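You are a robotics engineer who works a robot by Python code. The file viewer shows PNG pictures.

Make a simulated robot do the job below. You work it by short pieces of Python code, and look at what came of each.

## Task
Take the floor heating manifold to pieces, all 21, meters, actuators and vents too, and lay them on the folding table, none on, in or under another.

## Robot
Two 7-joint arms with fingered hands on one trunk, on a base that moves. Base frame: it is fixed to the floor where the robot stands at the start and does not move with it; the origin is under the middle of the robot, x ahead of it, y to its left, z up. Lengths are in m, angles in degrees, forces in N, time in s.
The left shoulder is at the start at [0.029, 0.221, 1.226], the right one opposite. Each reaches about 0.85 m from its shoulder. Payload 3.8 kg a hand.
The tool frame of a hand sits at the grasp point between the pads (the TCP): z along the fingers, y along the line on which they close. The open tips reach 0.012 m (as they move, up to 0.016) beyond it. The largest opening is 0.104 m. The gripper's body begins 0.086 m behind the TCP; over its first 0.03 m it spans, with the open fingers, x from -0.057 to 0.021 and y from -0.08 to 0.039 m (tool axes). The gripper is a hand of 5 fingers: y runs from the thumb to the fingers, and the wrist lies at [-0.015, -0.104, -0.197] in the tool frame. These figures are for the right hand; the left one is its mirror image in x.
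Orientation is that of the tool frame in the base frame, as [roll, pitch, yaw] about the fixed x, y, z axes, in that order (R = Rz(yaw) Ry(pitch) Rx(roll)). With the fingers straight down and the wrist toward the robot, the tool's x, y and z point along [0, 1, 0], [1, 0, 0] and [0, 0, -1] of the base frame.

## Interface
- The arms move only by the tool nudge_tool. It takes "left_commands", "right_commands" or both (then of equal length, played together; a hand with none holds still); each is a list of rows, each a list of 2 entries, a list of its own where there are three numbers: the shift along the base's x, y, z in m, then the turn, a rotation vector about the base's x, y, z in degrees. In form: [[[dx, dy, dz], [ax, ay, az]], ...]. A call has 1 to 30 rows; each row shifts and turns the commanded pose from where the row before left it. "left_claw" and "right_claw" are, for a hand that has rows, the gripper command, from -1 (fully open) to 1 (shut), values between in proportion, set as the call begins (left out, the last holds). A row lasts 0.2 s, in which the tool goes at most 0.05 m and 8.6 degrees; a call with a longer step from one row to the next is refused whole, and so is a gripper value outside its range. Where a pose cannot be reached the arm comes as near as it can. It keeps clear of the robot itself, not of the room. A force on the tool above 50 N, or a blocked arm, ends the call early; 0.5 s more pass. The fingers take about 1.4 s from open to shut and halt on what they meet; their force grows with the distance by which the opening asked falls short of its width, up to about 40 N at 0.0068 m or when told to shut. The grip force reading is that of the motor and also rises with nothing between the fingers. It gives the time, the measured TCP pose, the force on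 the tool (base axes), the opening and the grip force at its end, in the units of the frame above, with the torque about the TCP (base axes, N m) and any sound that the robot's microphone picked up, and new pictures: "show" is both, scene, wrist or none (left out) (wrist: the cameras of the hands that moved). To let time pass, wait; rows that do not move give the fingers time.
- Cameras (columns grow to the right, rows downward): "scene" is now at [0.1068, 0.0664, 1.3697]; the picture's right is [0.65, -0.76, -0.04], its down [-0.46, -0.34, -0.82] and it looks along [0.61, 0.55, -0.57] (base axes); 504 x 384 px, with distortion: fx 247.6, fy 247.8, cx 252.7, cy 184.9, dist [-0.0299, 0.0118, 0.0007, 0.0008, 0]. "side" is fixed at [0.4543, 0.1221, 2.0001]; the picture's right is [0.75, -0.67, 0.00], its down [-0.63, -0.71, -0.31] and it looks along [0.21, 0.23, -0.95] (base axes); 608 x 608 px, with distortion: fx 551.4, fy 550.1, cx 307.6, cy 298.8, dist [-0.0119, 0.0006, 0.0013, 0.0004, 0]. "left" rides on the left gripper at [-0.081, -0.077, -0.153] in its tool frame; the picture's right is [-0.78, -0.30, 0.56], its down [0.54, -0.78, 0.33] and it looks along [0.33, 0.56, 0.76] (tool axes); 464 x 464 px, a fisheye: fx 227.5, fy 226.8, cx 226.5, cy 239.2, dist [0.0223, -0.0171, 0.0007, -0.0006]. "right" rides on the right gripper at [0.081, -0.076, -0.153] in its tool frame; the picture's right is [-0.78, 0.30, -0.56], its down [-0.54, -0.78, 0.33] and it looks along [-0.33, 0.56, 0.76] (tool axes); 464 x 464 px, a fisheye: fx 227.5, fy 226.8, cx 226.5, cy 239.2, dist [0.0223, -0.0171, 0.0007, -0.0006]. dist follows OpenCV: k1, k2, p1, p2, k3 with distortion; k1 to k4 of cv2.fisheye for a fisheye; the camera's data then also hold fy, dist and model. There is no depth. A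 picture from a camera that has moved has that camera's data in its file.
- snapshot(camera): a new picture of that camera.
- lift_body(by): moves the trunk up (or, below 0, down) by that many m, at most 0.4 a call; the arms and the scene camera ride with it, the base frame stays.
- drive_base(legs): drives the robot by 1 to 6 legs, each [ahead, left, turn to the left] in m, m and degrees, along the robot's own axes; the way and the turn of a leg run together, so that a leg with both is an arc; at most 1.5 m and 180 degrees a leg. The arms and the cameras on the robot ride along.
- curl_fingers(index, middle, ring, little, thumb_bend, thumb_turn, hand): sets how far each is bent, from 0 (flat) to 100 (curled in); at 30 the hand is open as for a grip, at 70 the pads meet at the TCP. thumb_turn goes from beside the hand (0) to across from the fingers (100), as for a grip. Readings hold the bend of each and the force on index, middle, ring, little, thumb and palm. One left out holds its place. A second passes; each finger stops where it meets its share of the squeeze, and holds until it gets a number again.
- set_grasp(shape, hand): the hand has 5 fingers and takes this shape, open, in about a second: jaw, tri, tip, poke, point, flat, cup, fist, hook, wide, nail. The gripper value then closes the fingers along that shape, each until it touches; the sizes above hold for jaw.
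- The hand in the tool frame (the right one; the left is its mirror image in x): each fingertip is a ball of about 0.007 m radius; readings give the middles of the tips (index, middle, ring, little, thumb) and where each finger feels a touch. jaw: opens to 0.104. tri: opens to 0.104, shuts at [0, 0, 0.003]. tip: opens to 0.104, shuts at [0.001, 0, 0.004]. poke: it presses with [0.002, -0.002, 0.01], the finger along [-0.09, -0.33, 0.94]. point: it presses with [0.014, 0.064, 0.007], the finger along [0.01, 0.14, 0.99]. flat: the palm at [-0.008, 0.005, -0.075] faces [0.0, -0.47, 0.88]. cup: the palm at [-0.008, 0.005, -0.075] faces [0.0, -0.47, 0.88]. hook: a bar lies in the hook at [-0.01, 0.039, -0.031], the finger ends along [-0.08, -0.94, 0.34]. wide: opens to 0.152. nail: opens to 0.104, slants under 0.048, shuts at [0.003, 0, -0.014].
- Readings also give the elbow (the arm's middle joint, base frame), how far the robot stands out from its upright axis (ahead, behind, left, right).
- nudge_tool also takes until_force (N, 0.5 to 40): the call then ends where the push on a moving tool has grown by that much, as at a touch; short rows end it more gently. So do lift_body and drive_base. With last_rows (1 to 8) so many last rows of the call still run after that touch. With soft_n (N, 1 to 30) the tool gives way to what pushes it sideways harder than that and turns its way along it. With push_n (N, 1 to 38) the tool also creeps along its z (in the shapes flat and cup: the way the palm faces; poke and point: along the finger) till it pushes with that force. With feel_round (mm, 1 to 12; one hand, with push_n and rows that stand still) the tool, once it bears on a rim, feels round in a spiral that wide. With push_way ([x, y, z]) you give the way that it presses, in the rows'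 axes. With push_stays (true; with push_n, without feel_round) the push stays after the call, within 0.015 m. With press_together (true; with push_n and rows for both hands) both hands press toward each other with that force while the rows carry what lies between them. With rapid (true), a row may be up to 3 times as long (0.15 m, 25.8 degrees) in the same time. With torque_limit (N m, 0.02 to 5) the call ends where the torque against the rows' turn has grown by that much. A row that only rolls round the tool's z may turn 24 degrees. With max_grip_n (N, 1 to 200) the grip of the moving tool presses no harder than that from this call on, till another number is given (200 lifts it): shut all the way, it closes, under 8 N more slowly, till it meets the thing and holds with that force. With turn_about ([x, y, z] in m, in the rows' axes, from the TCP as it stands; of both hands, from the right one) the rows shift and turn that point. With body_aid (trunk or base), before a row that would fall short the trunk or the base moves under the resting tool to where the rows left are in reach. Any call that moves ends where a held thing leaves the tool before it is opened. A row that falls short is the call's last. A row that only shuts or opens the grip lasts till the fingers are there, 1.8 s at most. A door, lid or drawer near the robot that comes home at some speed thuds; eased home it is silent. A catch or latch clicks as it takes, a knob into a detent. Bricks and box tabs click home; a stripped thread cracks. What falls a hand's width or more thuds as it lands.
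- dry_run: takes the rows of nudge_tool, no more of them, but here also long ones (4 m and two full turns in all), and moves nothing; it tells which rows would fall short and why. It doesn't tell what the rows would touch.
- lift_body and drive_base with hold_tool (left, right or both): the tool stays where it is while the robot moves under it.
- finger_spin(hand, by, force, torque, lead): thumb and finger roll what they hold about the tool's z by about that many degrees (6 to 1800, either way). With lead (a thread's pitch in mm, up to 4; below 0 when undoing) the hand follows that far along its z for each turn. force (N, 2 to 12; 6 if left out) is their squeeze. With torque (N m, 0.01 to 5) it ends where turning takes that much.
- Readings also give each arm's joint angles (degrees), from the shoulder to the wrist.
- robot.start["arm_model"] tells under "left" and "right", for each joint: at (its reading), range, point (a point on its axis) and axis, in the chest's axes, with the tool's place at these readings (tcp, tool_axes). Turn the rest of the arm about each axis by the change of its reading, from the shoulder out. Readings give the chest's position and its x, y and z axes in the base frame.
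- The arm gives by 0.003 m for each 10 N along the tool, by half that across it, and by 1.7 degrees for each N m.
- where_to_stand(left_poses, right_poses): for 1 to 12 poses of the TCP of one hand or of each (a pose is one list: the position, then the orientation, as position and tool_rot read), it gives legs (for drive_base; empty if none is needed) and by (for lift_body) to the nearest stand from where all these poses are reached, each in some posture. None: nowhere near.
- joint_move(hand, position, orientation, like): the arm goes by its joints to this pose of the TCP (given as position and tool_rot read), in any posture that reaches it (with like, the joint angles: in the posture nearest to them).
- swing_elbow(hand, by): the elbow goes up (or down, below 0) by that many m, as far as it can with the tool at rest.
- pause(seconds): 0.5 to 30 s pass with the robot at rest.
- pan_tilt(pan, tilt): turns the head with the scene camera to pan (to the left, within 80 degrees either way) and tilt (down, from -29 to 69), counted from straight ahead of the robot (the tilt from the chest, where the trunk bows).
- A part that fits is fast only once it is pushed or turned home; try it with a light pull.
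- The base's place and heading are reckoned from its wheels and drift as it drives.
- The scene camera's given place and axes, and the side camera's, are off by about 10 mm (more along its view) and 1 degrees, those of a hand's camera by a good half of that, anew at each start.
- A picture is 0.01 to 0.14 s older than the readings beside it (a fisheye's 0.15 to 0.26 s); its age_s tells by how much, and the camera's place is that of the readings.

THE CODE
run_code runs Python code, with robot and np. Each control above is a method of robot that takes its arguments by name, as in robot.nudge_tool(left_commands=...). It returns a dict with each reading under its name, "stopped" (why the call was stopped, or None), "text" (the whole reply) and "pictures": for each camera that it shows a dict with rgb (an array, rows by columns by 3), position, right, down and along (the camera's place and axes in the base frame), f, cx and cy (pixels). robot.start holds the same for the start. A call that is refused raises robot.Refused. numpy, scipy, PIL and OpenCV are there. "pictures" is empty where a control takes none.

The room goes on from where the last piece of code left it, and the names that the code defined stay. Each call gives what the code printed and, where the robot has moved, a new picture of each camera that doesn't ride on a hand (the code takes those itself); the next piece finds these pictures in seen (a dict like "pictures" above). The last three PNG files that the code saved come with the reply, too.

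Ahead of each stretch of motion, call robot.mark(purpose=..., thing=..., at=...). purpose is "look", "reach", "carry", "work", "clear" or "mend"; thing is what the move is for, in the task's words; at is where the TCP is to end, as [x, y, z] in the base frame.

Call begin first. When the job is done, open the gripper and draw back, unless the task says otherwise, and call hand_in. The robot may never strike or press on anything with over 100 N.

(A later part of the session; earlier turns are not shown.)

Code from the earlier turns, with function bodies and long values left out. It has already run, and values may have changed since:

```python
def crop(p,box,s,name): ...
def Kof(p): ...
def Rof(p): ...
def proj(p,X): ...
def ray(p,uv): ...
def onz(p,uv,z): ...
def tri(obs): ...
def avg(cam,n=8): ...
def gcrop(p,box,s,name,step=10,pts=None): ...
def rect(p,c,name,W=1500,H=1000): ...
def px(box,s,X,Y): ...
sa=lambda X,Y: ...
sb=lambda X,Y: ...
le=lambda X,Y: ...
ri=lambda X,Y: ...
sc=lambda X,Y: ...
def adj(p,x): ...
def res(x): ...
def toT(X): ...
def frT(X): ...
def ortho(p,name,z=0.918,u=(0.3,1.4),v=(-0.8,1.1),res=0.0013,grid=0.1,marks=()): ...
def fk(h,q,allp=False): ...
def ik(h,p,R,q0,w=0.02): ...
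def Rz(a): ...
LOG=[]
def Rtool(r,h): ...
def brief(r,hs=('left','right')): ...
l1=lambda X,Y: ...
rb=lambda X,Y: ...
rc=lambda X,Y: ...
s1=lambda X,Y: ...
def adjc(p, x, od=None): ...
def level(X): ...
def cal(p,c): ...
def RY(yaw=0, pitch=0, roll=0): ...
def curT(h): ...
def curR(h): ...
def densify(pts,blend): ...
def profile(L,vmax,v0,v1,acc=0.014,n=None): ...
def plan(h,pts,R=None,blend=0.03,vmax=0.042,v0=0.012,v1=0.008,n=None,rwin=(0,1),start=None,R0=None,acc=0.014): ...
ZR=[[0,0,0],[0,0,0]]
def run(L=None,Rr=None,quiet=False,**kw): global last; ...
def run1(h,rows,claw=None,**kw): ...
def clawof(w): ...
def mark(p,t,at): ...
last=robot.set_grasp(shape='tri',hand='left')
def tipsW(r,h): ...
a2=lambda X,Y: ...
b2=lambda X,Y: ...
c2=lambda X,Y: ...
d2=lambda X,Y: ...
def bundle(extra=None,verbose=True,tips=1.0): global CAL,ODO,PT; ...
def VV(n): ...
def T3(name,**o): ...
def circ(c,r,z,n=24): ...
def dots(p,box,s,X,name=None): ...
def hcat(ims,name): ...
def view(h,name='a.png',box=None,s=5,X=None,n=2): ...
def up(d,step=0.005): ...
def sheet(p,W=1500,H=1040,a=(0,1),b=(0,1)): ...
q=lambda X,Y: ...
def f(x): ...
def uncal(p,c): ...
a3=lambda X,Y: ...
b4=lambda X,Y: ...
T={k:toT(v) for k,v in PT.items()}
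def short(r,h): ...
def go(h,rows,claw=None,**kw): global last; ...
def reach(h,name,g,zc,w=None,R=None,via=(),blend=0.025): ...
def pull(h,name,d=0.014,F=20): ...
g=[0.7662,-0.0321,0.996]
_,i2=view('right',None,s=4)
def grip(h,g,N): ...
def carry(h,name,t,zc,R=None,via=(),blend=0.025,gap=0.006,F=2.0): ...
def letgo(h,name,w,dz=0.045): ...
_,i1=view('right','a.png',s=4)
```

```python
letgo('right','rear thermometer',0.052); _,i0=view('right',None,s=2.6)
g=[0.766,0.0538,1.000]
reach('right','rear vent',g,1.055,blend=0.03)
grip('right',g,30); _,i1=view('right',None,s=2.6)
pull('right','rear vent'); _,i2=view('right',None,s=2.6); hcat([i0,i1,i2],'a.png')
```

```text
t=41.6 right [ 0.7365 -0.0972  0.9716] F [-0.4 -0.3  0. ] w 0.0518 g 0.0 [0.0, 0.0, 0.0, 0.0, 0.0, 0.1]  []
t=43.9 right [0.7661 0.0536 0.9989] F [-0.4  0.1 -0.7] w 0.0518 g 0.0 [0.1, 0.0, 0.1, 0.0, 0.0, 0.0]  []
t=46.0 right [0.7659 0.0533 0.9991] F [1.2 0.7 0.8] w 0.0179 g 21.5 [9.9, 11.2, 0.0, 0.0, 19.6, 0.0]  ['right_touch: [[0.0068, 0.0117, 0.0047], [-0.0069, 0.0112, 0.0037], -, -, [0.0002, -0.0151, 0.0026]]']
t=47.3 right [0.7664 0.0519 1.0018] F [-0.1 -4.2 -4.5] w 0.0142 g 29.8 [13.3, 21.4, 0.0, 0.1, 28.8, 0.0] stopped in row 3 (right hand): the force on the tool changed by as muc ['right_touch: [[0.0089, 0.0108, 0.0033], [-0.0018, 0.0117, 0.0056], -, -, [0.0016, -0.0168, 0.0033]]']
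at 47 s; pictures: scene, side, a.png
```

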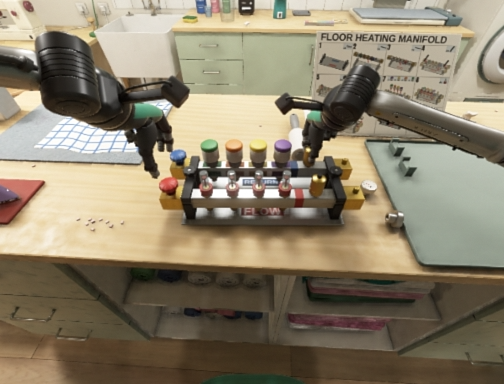

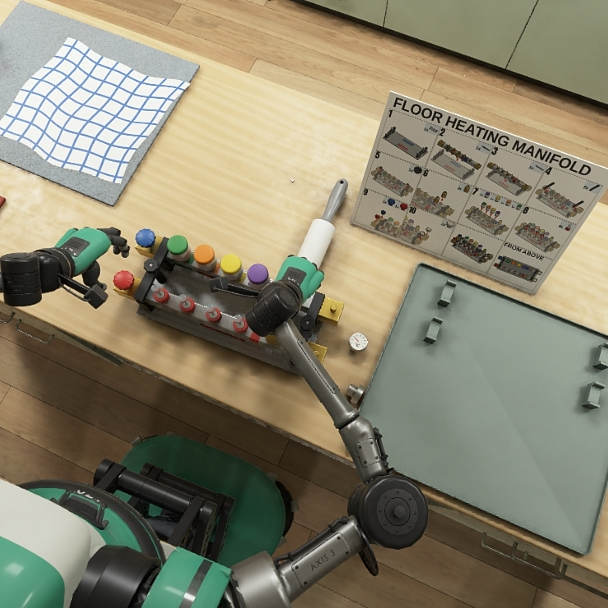

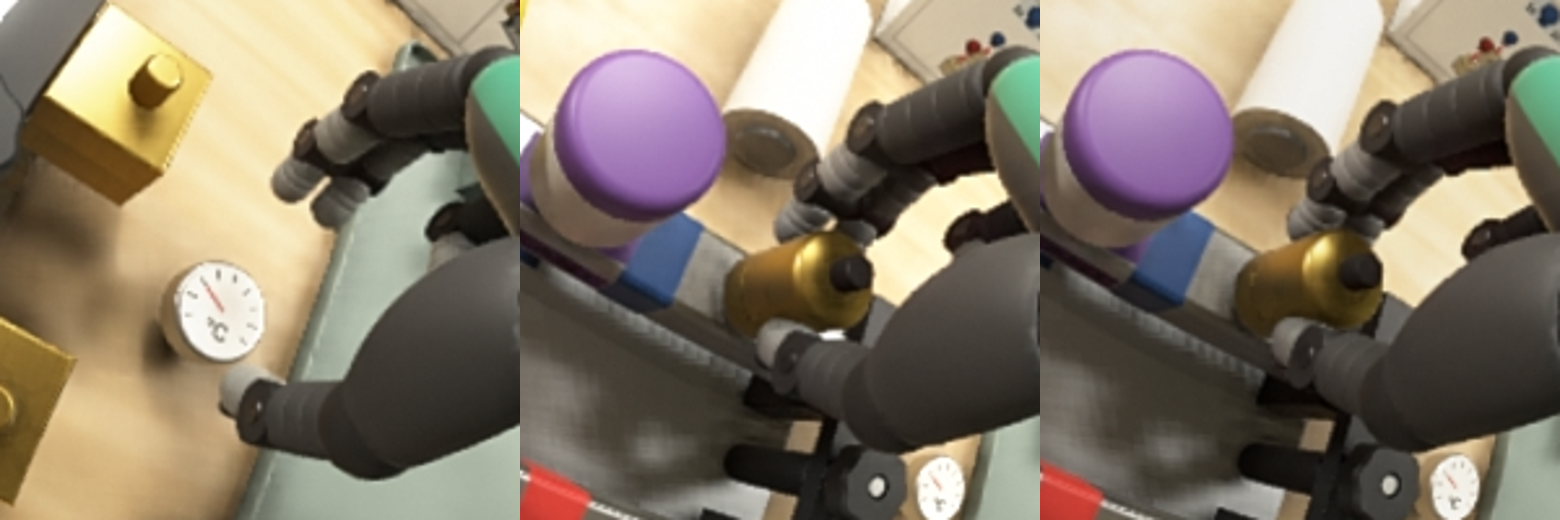

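```python
brief(last,['right'])
mark('work','rear vent',[0.766,0.0535,1.001])
e=frT([0,0.0012,-0.0008]).tolist()
r=go('right',[[e,[0,0,4]]]+[[[0,0,0],[0,0,5]]]*4,torque_limit=0.45); brief(r,['right'])
_,i1=view('right','a.png',s=5)
```

```text
t=47.3 stopped=stopped in row 3 (right hand): the force on the tool changed by as much as was asked; the commanded pose now lies on the row's line, as far along as the tool got
 right T=[0.7664 0.0519 1.0018] rot=[-0.2 -0.3 -0.4] F=[-0.1 -4.2 -4.5] M=[-0.06 -0.08 -0.1 ] w=0.0142 g=29.8 ff=[13.3, 21.4, 0.0, 0.1, 28.8, 0.0]
 * right_touch: [[0.0089, 0.0108, 0.0033], [-0.0018, 0.0117, 0.0056], -, -, [0.0016, -0.0168, 0.0033]]
 * right joints allow a turn about the tool's z of: [130.0, -30.0]
 * stopped in row 3 (right hand): the force on the tool changed by as much as was asked; the commanded pose now lies on the row's line, as far along as the tool got
t=48.9 right [0.7669 0.0519 1.0014] F [ 1.7 -2.  -5.3] w 0.0151 g 29.9 [13.6, 17.4, 0.0, 0.1, 28.2, 0.0]  ['right_touch: [[0.0054, 0.012, 0.0044], [-0.0072, 0.0102, 0.0053], -, -, [0.0046, -0.0156, 0.0036]]']
t=48.9 stopped=None
 right T=[0.7669 0.0519 1.0014] rot=[-0.1 -0.6 23.6] F=[ 1.7 -2.  -5.3] M=[ 0.01 -0.12 -0.2 ] w=0.0151 g=29.9 ff=[13.6, 17.4, 0.0, 0.1, 28.2, 0.0]
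 * right_touch: [[0.0054, 0.012, 0.0044], [-0.0072, 0.0102, 0.0053], -, -, [0.0046, -0.0156, 0.0036]]
 * right joints allow a turn about the tool's z of: [150.0, -10.0]
at 49 s; pictures: scene, side, a.png
```

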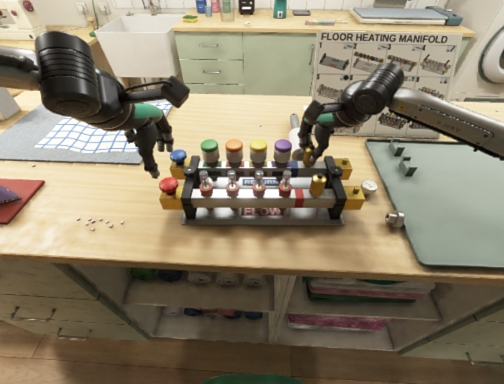

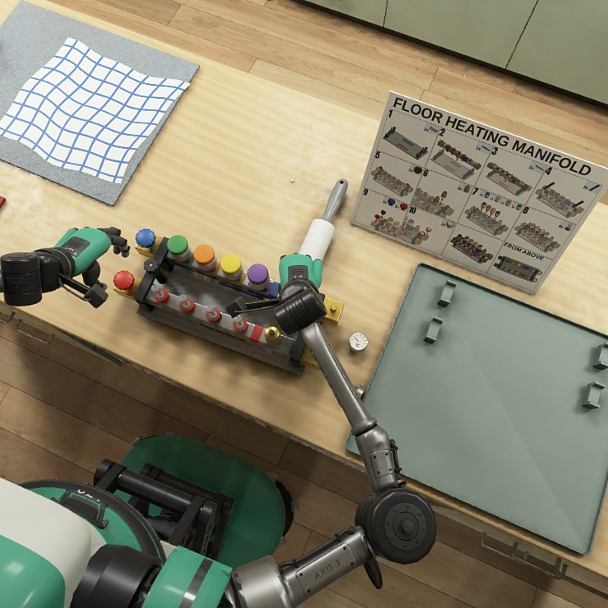

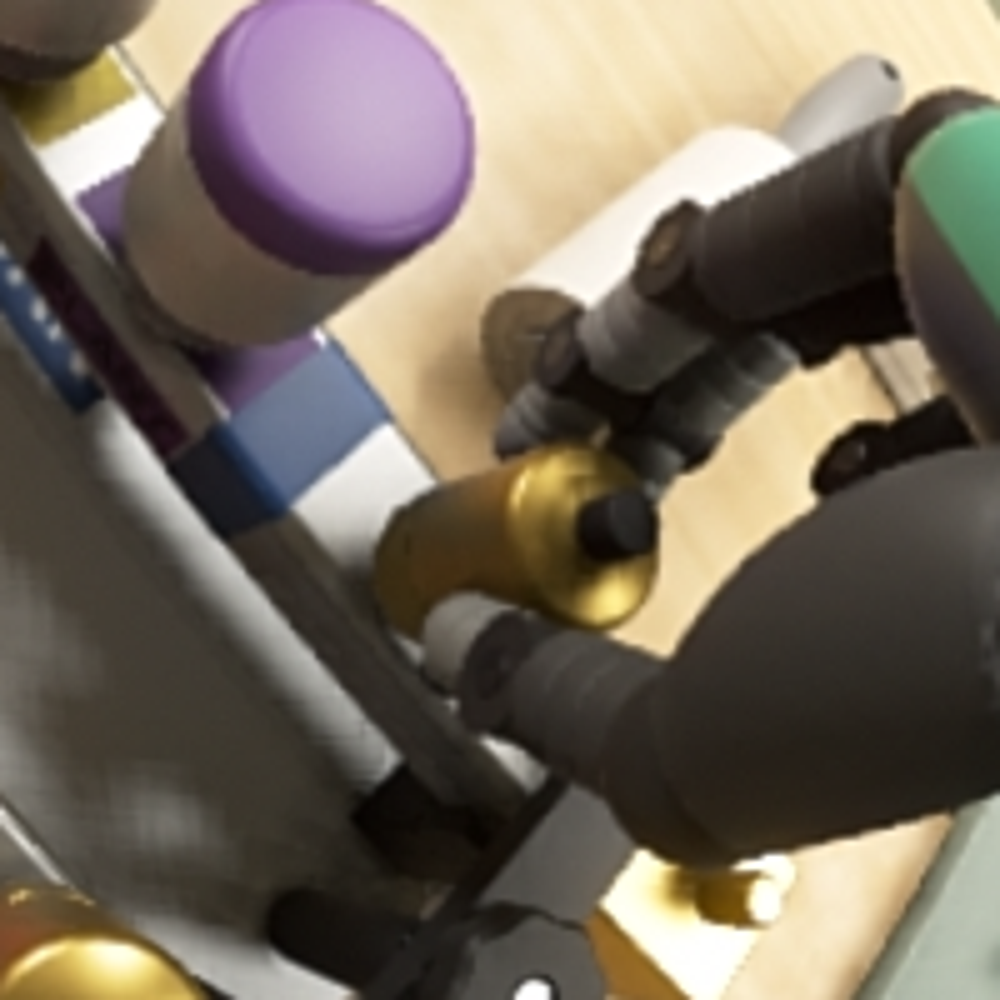

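```python
g=[0.766,0.0526,1.001]
mark('work','rear vent',g)
go('right',[ZR]+plan('right',[g],RY(),v0=0.003,v1=0.003),clawof(0.042))
last=robot.set_grasp(shape='tip',hand='right'); print(last['right_fingertips'])
p0,i0=view('right',None,s=4)
last=robot.finger_spin(hand='right',by=-360,force=10,lead=-1.5); LOG.append(last); brief(last,['right'])
p1,i1=view('right',None,s=4); hcat([i0,i1],'a.png')
```

```text
t=53.3 right [0.7642 0.0542 1.0018] F [ 0.6  0.8 -0.4] w 0.0421 g 0.1 [0.0, 0.0, 0.0, 0.1, 0.0, 0.0]  []
[[0.0005, 0.0546, 0.0033], [-0.0087, -0.0034, -0.045], [-0.0253, -0.0073, -0.0558], [-0.0365, -0.0081, -0.0606], [0.0011, -0.0572, 0.0022]]
t=64.4 stopped=the jaws are shut, and hold nothing
 right T=[0.7551 0.0549 1.001 ] rot=[0.4 0.6 0.7] F=[-1.9 -0.8 -0.6] M=[-0.01  0.03 -0.01] w=0.0536 g=10.1 ff=[0.0, 0.1, 0.0, 0.1, 3.1, 0.0]
 * left_mean force: [-0.03, -0.03, 0.13]
 * right_mean force: [-2.58, -1.71, -0.64]
 * right_touch: [-, -, -, -, [-0.0006, -0.0057, 0.0016]]
 * fingers rolled: 0.0
 * strokes: 0
at 64 s; pictures: scene, side, a.png
```

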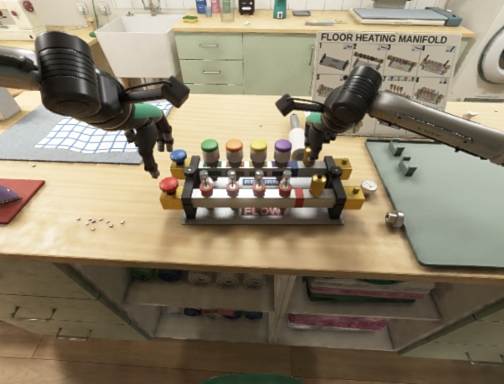

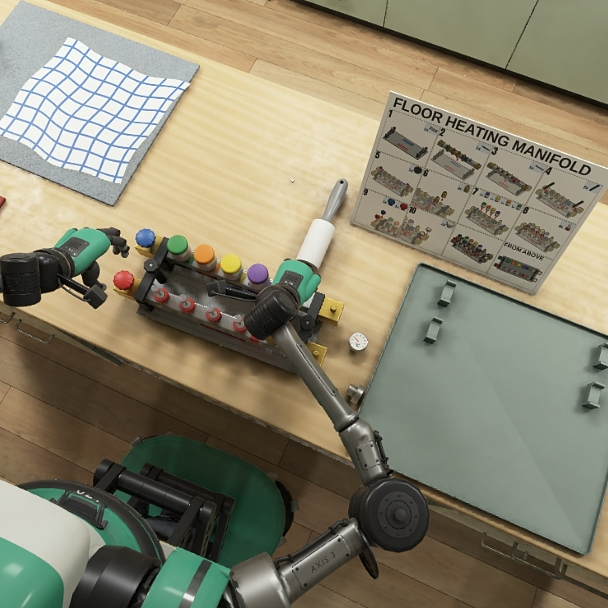

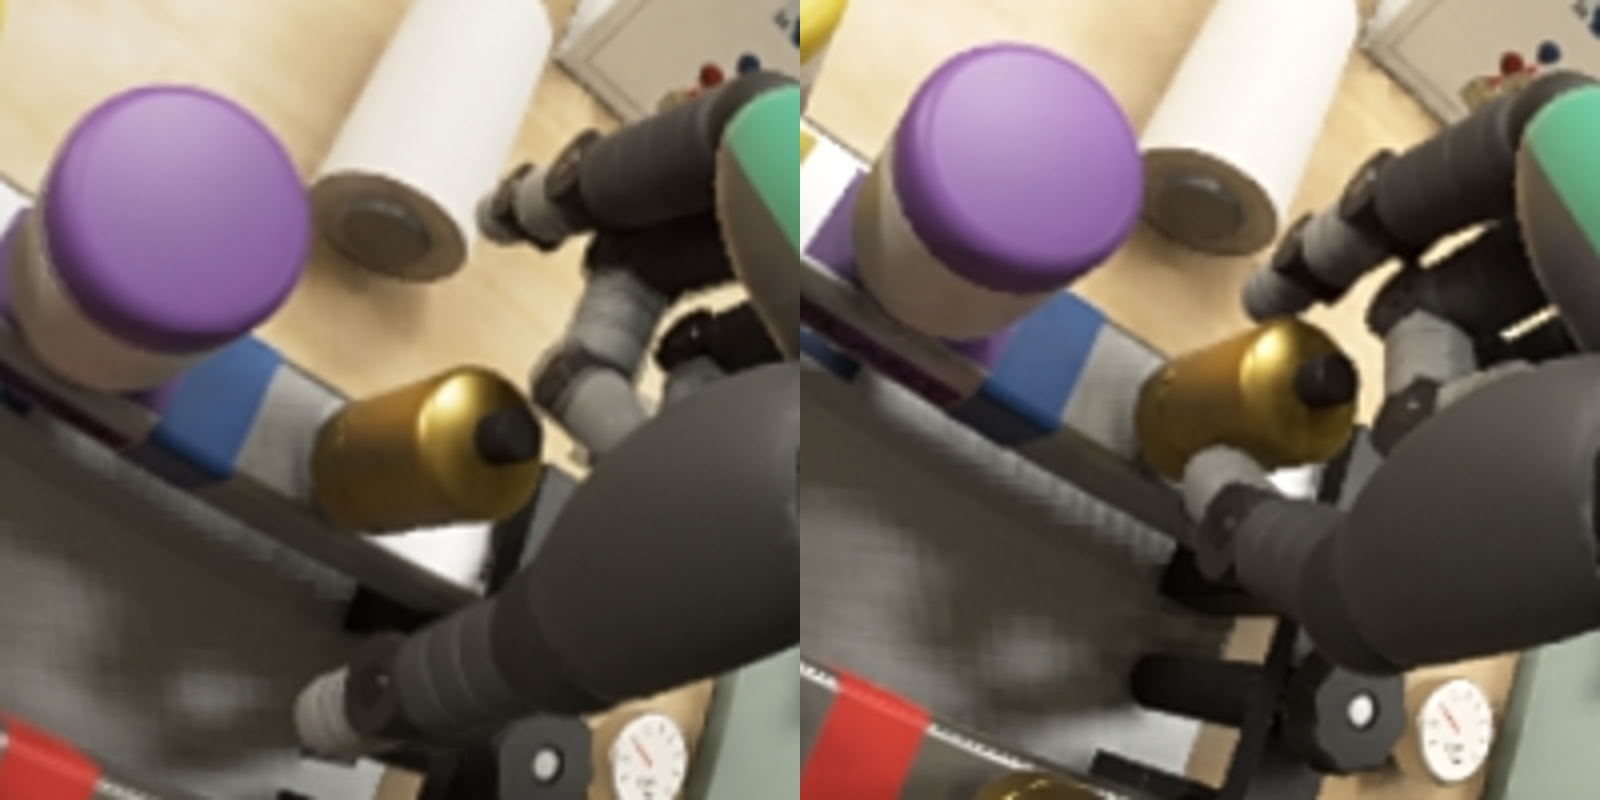

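```python
print(last['text'])
print(LOG[-2]['text'])
ps=cal(avg('scene',4),'scene'); gcrop(ps,(270,90,360,190),10,'a.png',10)
```

```text
t: 64.4
left_position: [0.4247, 0.6275, 1.0655]
left_tool_rot: [180.0, 0.0, 117.4]
left_ft_force: [0.4, 0.0, 0.5]
left_mean force: [-0.03, -0.03, 0.13]
left_torque: [-0.01, 0.02, 0.0]
left_gripper_width: 0.0575
left_finger_force: 0.2
left_shape: tri
left_bend: [48.0, 48.0, 95.0, 96.0, 48.0, 100.0]
left_finger forces: [0.0, 0.0, 0.0, 0.0, 0.0, 0.0]
left_fingertips: [[-0.0095, 0.036, 0.0032], [0.0077, 0.0359, 0.0038], [0.0249, -0.0063, -0.0551], [0.0354, -0.0084, -0.0623], [-0.0001, -0.0369, 0.0035]]
left_joint angles: [-31.4, 130.8, 37.0, 126.4, 74.7, -51.8, 76.9]
left_elbow: [0.0431, 0.7153, 1.3789]
right_position: [0.6465, 0.394, 1.001]
right_tool_rot: [-179.4, -0.4, 117.9]
right_ft_force: [-1.3, -1.6, -0.6]
right_mean force: [-2.58, -1.71, -0.64]
right_torque: [-0.02, 0.02, -0.01]
right_gripper_width: 0.0536
right_finger_force: 10.1
right_shape: tip
right_bend: [47.0, 100.0, 100.0, 100.0, 63.0, 100.0]
right_finger forces: [0.0, 0.1, 0.0, 0.1, 3.1, 0.0]
right_fingertips: [[0.0008, 0.0347, 0.0064], [-0.0087, -0.0019, -0.0589], [-0.0254, -0.004, -0.0662], [-0.0373, -0.0045, -0.0698], [0.0009, -0.011, 0.0011]]
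right_touch: [-, -, -, -, [-0.0006, -0.0057, 0.0016]]
right_joint angles: [78.7, 45.5, -76.4, 104.0, -130.2, 74.9, -120.8]
right_elbow: [0.5016, 0.0117, 1.1752]
trunk travel left (down, up): [-0.3, 0.157]
robot x, y, heading: [0.0932, 0.2583, 27.9]
stands out: [0.604, 0.365, 0.508, 0.481]
chest position: [0.084, 0.2548, 1.2279]
chest axes: [[0.8858, 0.4595, -0.0658], [-0.4605, 0.8877, 0.0001], [0.0584, 0.0302, 0.9978]]
head pan, tilt: [-0.1, 42.0]
fingers rolled: 0.0
strokes: 0
stopped: the jaws are shut, and hold nothing
t: 53.3
left_position: [0.4251, 0.6276, 1.0653]
left_tool_rot: [180.0, 0.0, 117.4]
left_ft_force: [0.3, 0.8, -0.3]
left_torque: [0.01, 0.02, 0.0]
left_gripper_width: 0.0575
left_finger_force: 0.0
left_shape: tri
left_bend: [48.0, 48.0, 95.0, 96.0, 48.0, 100.0]
left_finger forces: [0.0, 0.0, 0.0, 0.1, 0.1, 0.1]
left_fingertips: [[-0.0095, 0.036, 0.0032], [0.0077, 0.0359, 0.0038], [0.0249, -0.0063, -0.0551], [0.0354, -0.0084, -0.0623], [-0.0001, -0.0369, 0.0035]]
left_joint angles: [-31.4, 130.8, 37.0, 126.4, 74.7, -51.8, 76.9]
left_elbow: [0.0422, 0.7152, 1.3798]
right_position: [0.6549, 0.3975, 1.0018]
right_tool_rot: [-179.7, -0.4, 117.8]
right_ft_force: [0.2, 1.0, -0.4]
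right_torque: [0.05, -0.01, 0.0]
right_gripper_width: 0.0421
right_finger_force: 0.1
right_shape: tri
right_bend: [54.0, 53.0, 95.0, 96.0, 54.0, 100.0]
right_finger forces: [0.0, 0.0, 0.0, 0.1, 0.0, 0.0]
right_fingertips: [[0.0095, 0.0281, 0.0048], [-0.0088, 0.0293, 0.0039], [-0.0253, -0.0073, -0.0558], [-0.0365, -0.0081, -0.0606], [-0.0002, -0.0288, 0.0031]]
right_joint angles: [79.0, 44.5, -76.4, 102.2, -130.3, 74.6, -121.4]
right_elbow: [0.5048, 0.0151, 1.1743]
right joints allow a turn about the tool's z of: [130.0, -30.0]
trunk travel left (down, up): [-0.3, 0.157]
robot x, y, heading: [0.0932, 0.2583, 27.9]
stands out: [0.626, 0.365, 0.508, 0.477]
chest position: [0.0844, 0.2549, 1.2279]
chest axes: [[0.8857, 0.4595, -0.0662], [-0.4605, 0.8877, 0.0001], [0.0588, 0.0304, 0.9978]]
head pan, tilt: [-0.1, 42.0]
at 65 s; pictures: a.png
```

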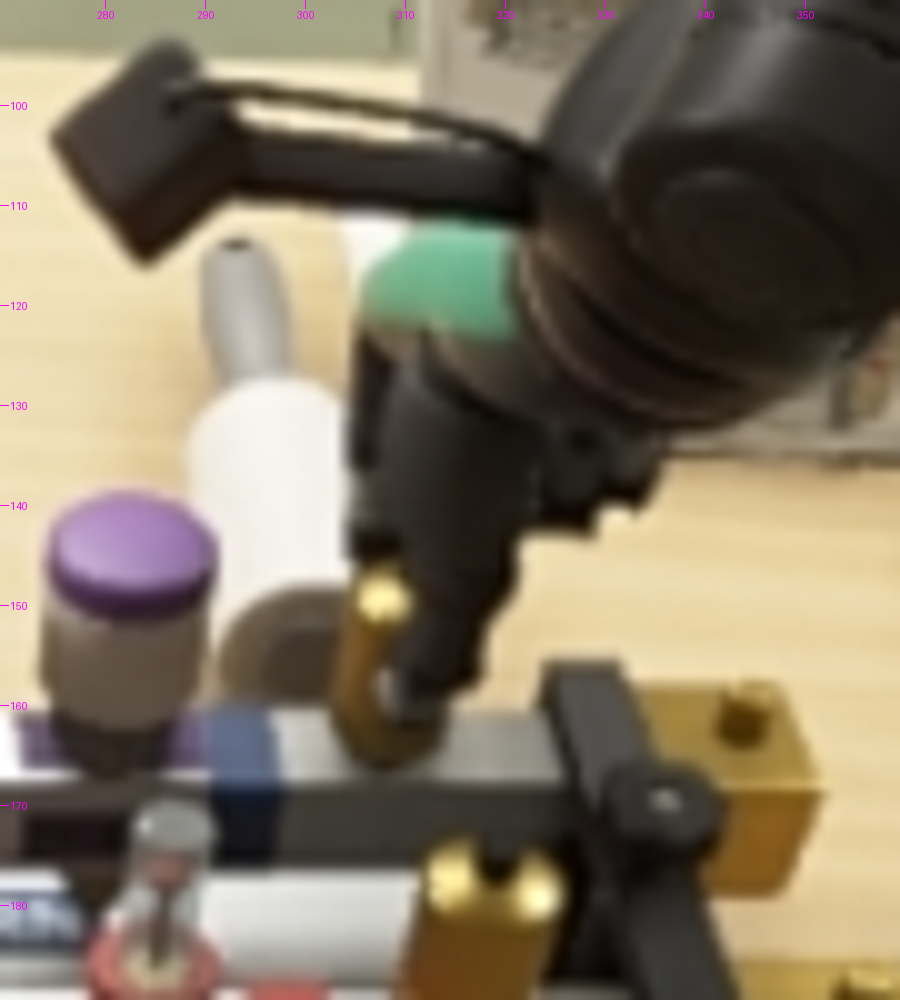

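```python
g=[0.766,0.0526,1.002]
mark('mend','rear vent',g)
r=go('right',[ZR],clawof(0.05)); print(r['right_fingertips'])
r=go('right',plan('right',[g],RY(),v0=0.005,v1=0.005)); print(r['right_fingertips'])
r=go('right',[ZR]*3,1,max_grip_n=10); print(r['right_fingertips'])
p1,i1=view('right','a.png',s=4)
```

```text
t=67.0 right [0.7548 0.0553 1.0006] F [0.3 0.2 0.1] w 0.0590 g 0.0 [0.0, 0.0, 0.1, 0.0, 0.0, 0.1]  []
[[0.0004, 0.0387, 0.0037], [-0.0093, -0.0033, -0.0485], [-0.0254, -0.0067, -0.0578], [-0.0366, -0.0069, -0.0628], [-0.0002, -0.0338, 0.002]]
t=68.0 right [0.7678 0.0519 1.0014] F [ 0.9  0.4 -0.2] w 0.0514 g 0.1 [0.1, 0.1, 0.0, 0.0, 0.0, 0.0]  []
[[0.0002, 0.0323, 0.005], [-0.0093, -0.0033, -0.0485], [-0.0247, -0.0072, -0.0551], [-0.0359, -0.0082, -0.0624], [0.0002, -0.0334, 0.003]]
t=70.3 right [0.7675 0.0518 1.0011] F [-1.7  0.1  0.4] w 0.0215 g 9.7 [8.7, 0.0, 0.1, 0.1, 10.0, 0.0]  ['right_touch: [[0.0, 0.0112, 0.0035], -, -, -, [0.0017, -0.0172, 0.0036]]']
[[-0.0003, 0.0163, 0.0038], [-0.0082, -0.0027, -0.0551], [-0.0251, -0.0071, -0.0624], [-0.0357, -0.0086, -0.0678], [0.0004, -0.0217, 0.0031]]
at 70 s; pictures: scene, side, a.png
```

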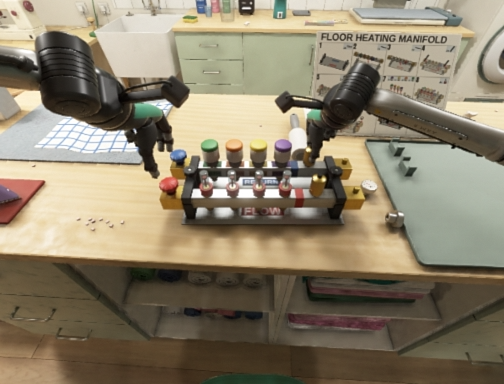

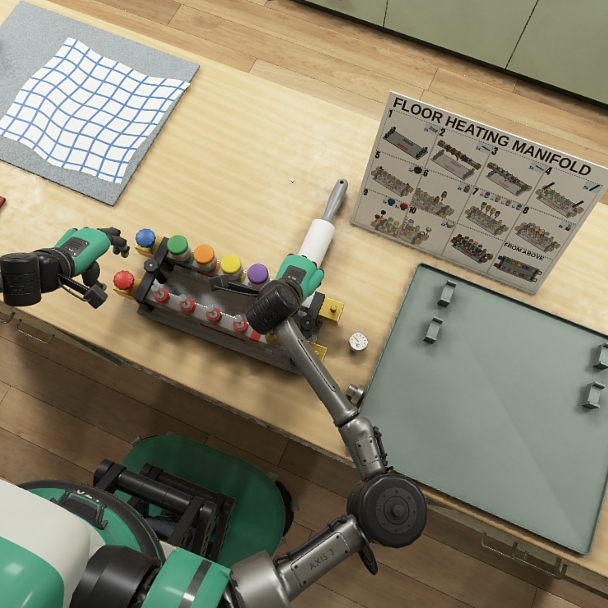

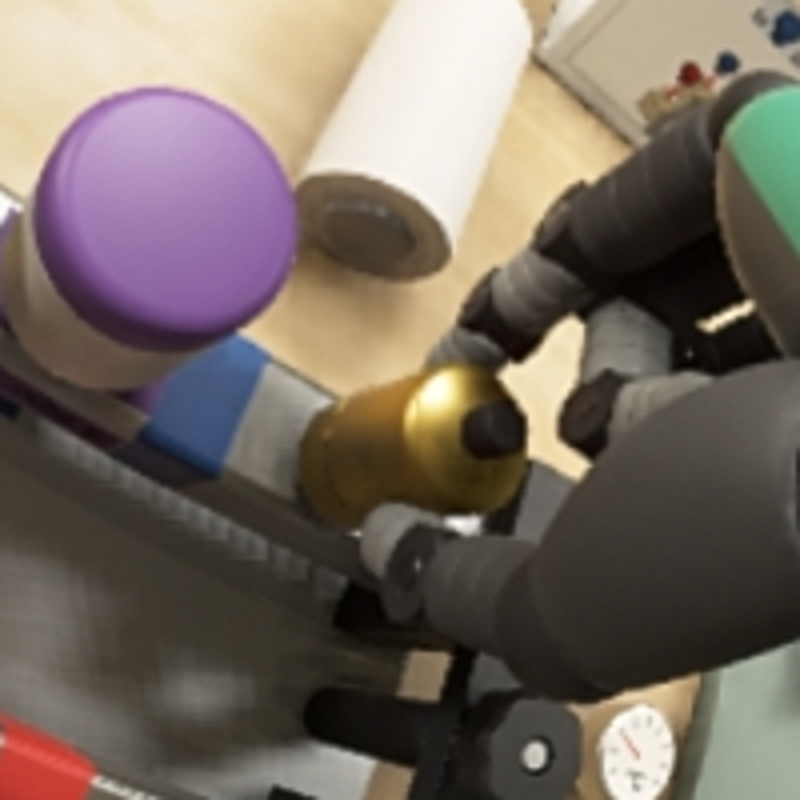

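```python
mark('work','rear vent',[0.766,0.0526,1.005])
last=robot.finger_spin(hand='right',by=-360,force=10,lead=-1.5); LOG.append(last); brief(last,['right']); print(last['right_fingertips'])
p2,i2=view('right',None,s=4); hcat([i1,i2],'a.png')
```

```text
t=124.2 stopped=None
 right T=[0.7653 0.0545 1.0028] rot=[-0.6 -0.5  0.5] F=[-0.4  0.3  0.6] M=[-0.    0.01  0.03] w=0.0307 g=0.1 ff=[0.0, 0.0, 0.1, 0.1, 0.1, 0.0]
 * left_mean force: [-0.03, -0.23, -0.05]
 * right_mean force: [-0.03, -0.06, -0.47]
 * fingers rolled: -360.0
 * strokes: 5
[[-0.0005, 0.0227, 0.0038], [-0.0082, -0.0041, -0.0465], [-0.0243, -0.0074, -0.0561], [-0.0355, -0.0082, -0.0624], [-0.0003, -0.024, 0.0034]]
at 124 s; pictures: scene, side, a.png
```

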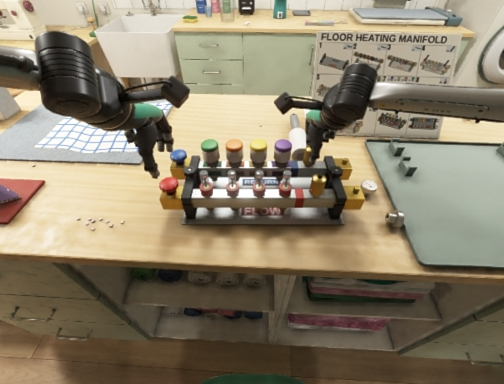

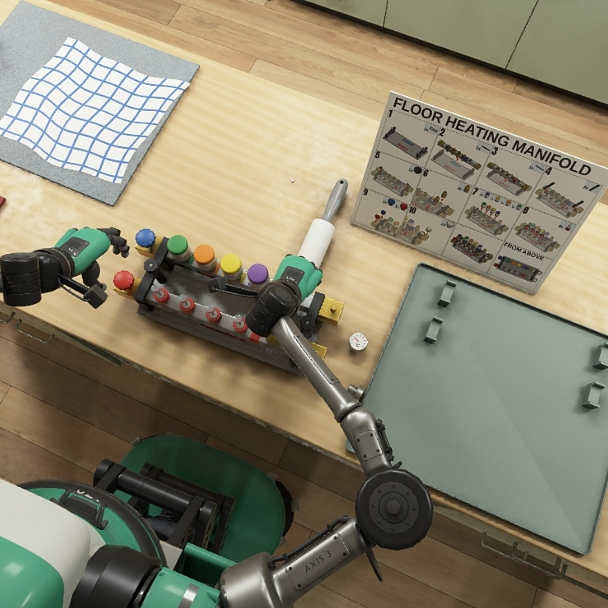

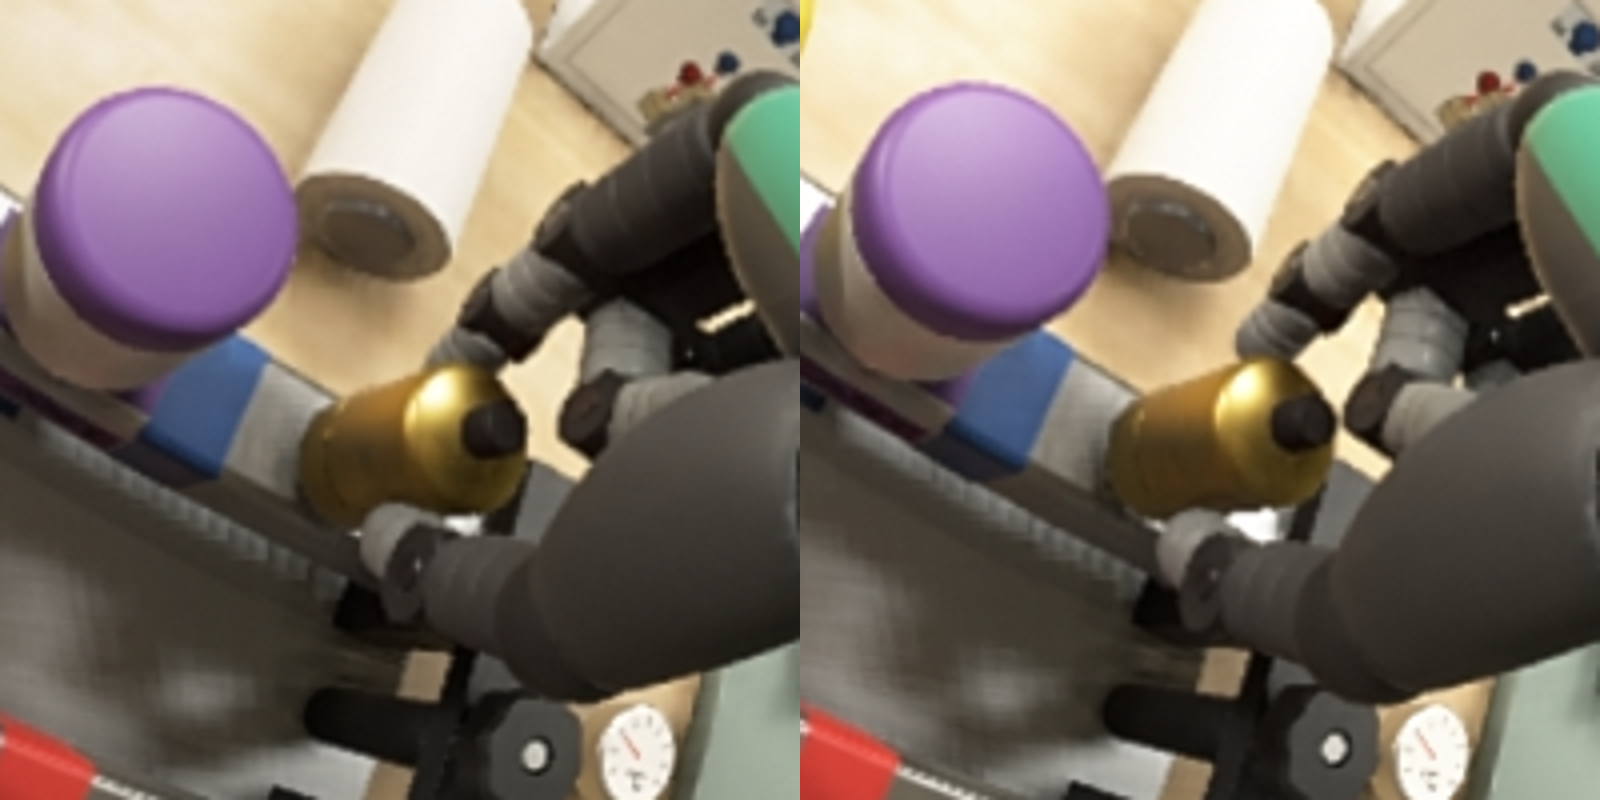

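```python
p2=cal(avg('right',6),'right')
ims=[]
for pp in (p1,p2):
    X=np.r_[circ(T['ventB'],0.0047,1.0234,16),circ(T['ventB'],0.0135,1.011,24),circ(T['purple'],0.0185,1.023,32),circ(T['nutR'],0.003,0.9933,8),circ(T['ventB'],0.0135,0.972,24)]
    ims.append(dots(pp,(125,195,275,380),5.3,X))
hcat(ims,'a.png')
ps2=cal(avg('scene',8),'scene')
hcat([dots(q,(272,132,332,200),10,np.r_[circ(T['ventB'],0.0135,0.972,24),circ(T['ventB'],0.0135,1.011,24)]) for q in (VV('scene1'),ps2)],'b.png')
```

```text
at 124 s; pictures: a.png, b.png
```

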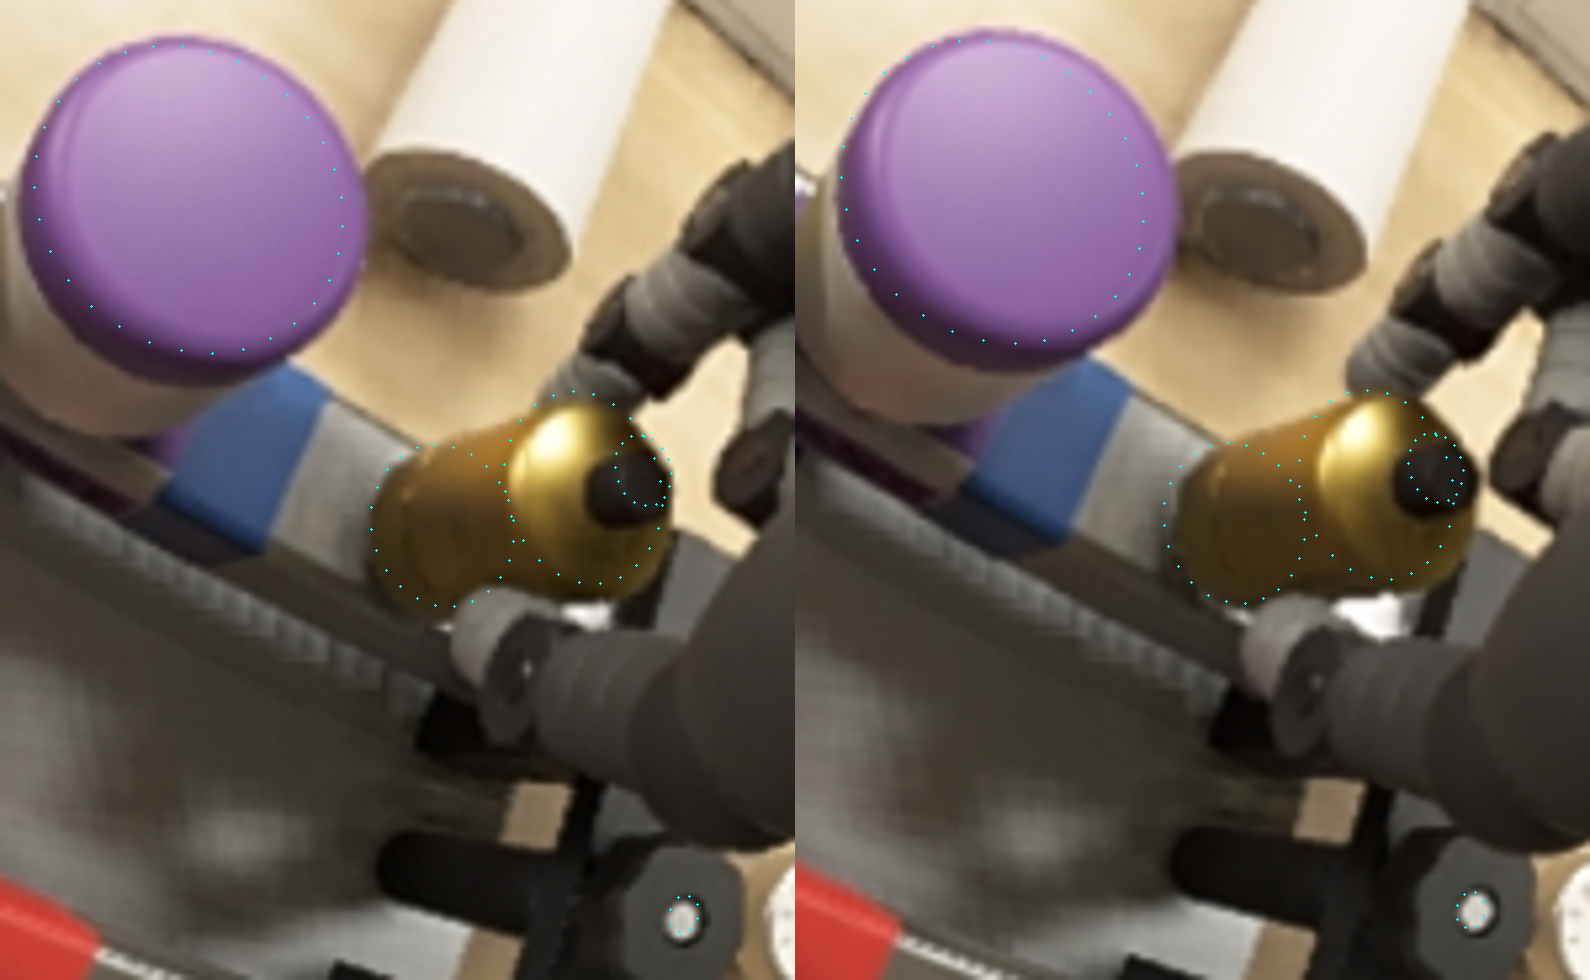

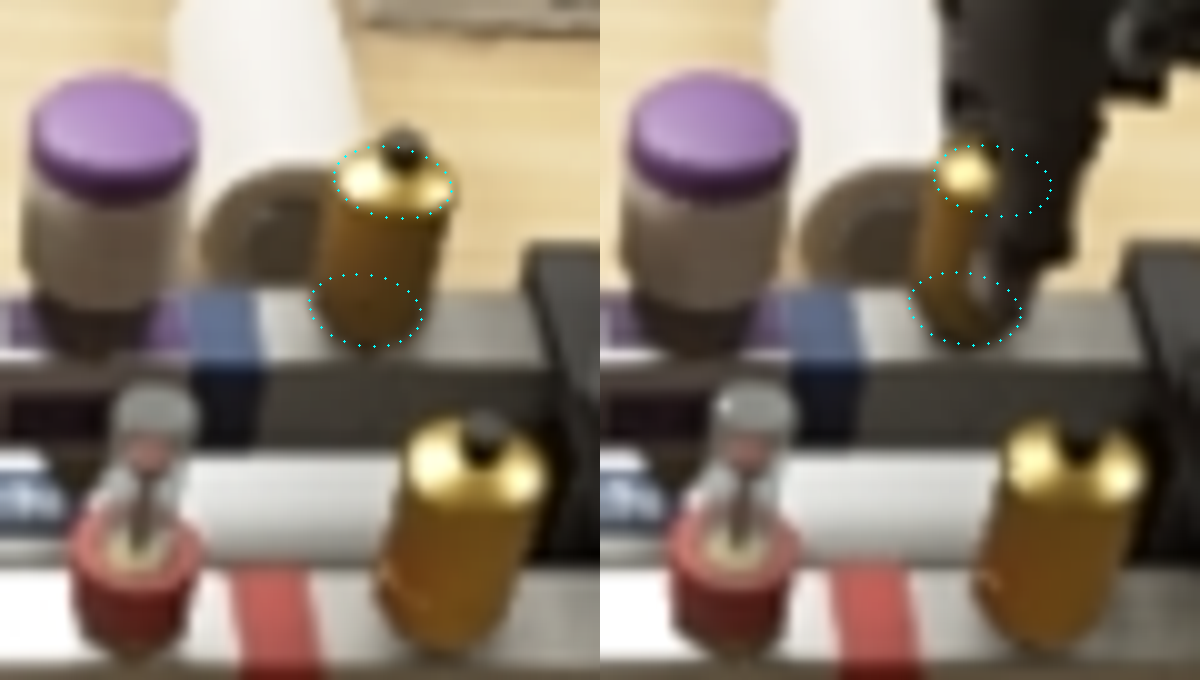

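```python
import time; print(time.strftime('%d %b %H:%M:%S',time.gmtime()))
mark('work','rear vent',[0.7655,0.054,1.010])
last=robot.finger_spin(hand='right',by=-1440,force=10,lead=-1.5); LOG.append(last); brief(last,['right']); print(last['right_fingertips'])
p2=cal(avg('right',4),'right'); dots(p2,(125,195,295,380),5.3,X,'a.png')
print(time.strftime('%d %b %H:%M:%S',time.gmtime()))
```

```text
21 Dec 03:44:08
t=190.9 stopped=None
 right T=[0.7672 0.0535 1.0048] rot=[-0.7 -1.2 20.5] F=[ 0.3 -1.2 -0.4] M=[ 0.05 -0.01  0.  ] w=0.0308 g=0.1 ff=[0.0, 0.0, 0.0, 0.0, 0.0, 0.0]
 * left_mean force: [0.04, -0.12, -0.11]
 * right_mean force: [-0.19, 0.06, -0.36]
 * fingers rolled: -500.0
 * strokes: 6
[[0.001, 0.0234, 0.0042], [-0.0089, -0.0031, -0.0477], [-0.0255, -0.0066, -0.0551], [-0.0355, -0.0082, -0.0624], [-0.0003, -0.024, 0.0034]]
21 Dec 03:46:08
at 191 s; pictures: scene, side, a.png
```

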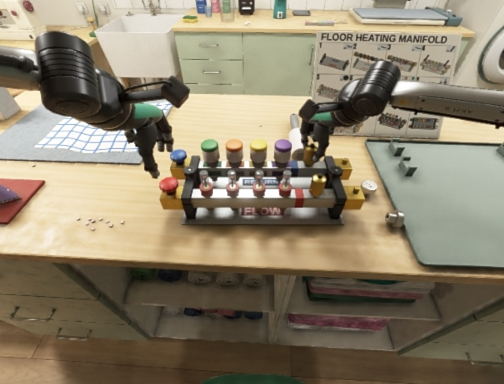

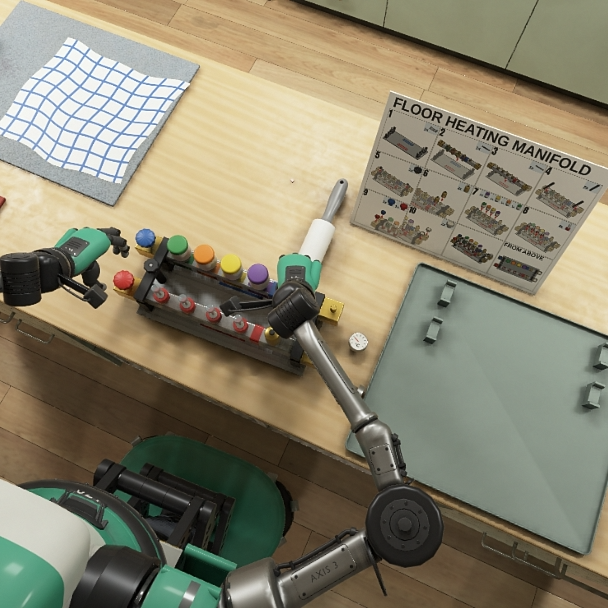

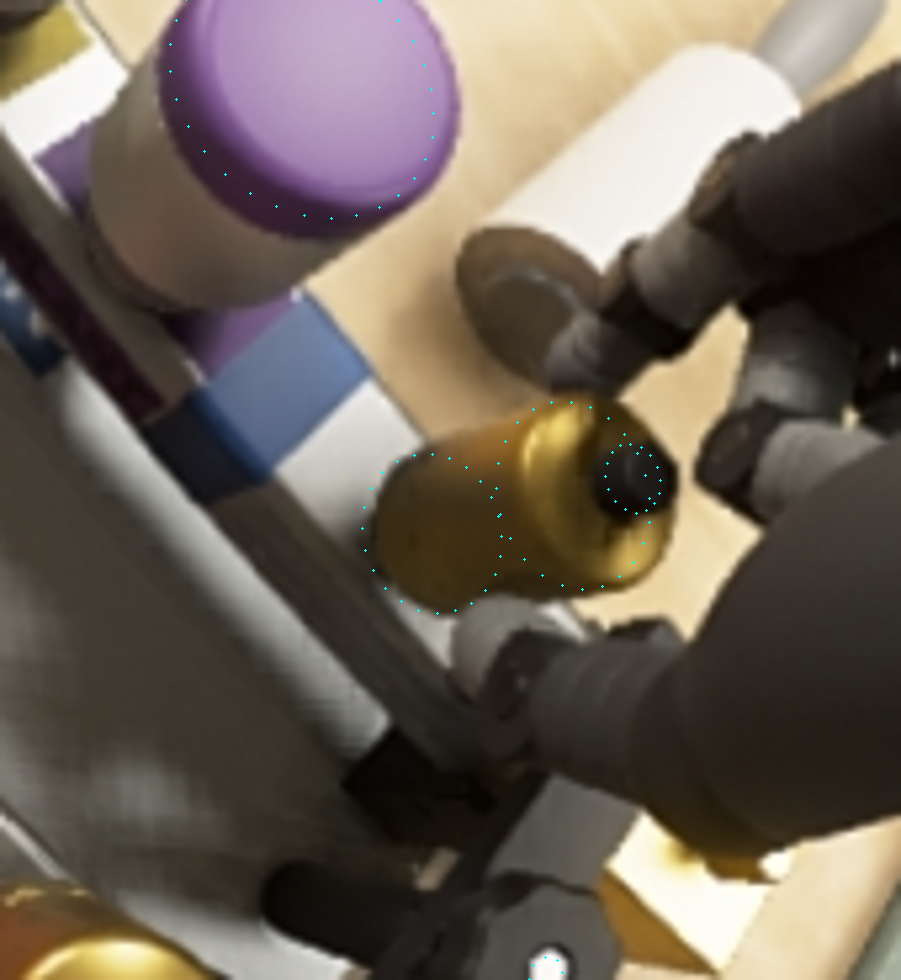

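```python
print(last['text'][-300:])
pl=cal(avg('left',8),'left'); ps2=cal(avg('scene',8),'scene')
X2=np.r_[circ(T['ventB'],0.0135,0.972,16),circ(T['ventB'],0.0135,1.011,16),circ(T['ventB'],0.0047,1.0234,8)]
hcat([dots(q,(385,68,440,128),14,X2) for q in (VV('left2'),pl)],'a.png')
hcat([dots(q,(272,132,332,200),12,X2) for q in (VV('scene1'),ps2)],'b.png')
```

```text
own, up): [-0.3, 0.157]
robot x, y, heading: [0.0932, 0.2583, 27.9]
stands out: [0.61, 0.365, 0.508, 0.494]
chest position: [0.0844, 0.255, 1.2279]
chest axes: [[0.8857, 0.4595, -0.0662], [-0.4605, 0.8877, 0.0], [0.0588, 0.0305, 0.9978]]
head pan, tilt: [-0.1, 42.0]
fingers rolled: -500.0
strokes: 6
at 191 s; pictures: a.png, b.png
```

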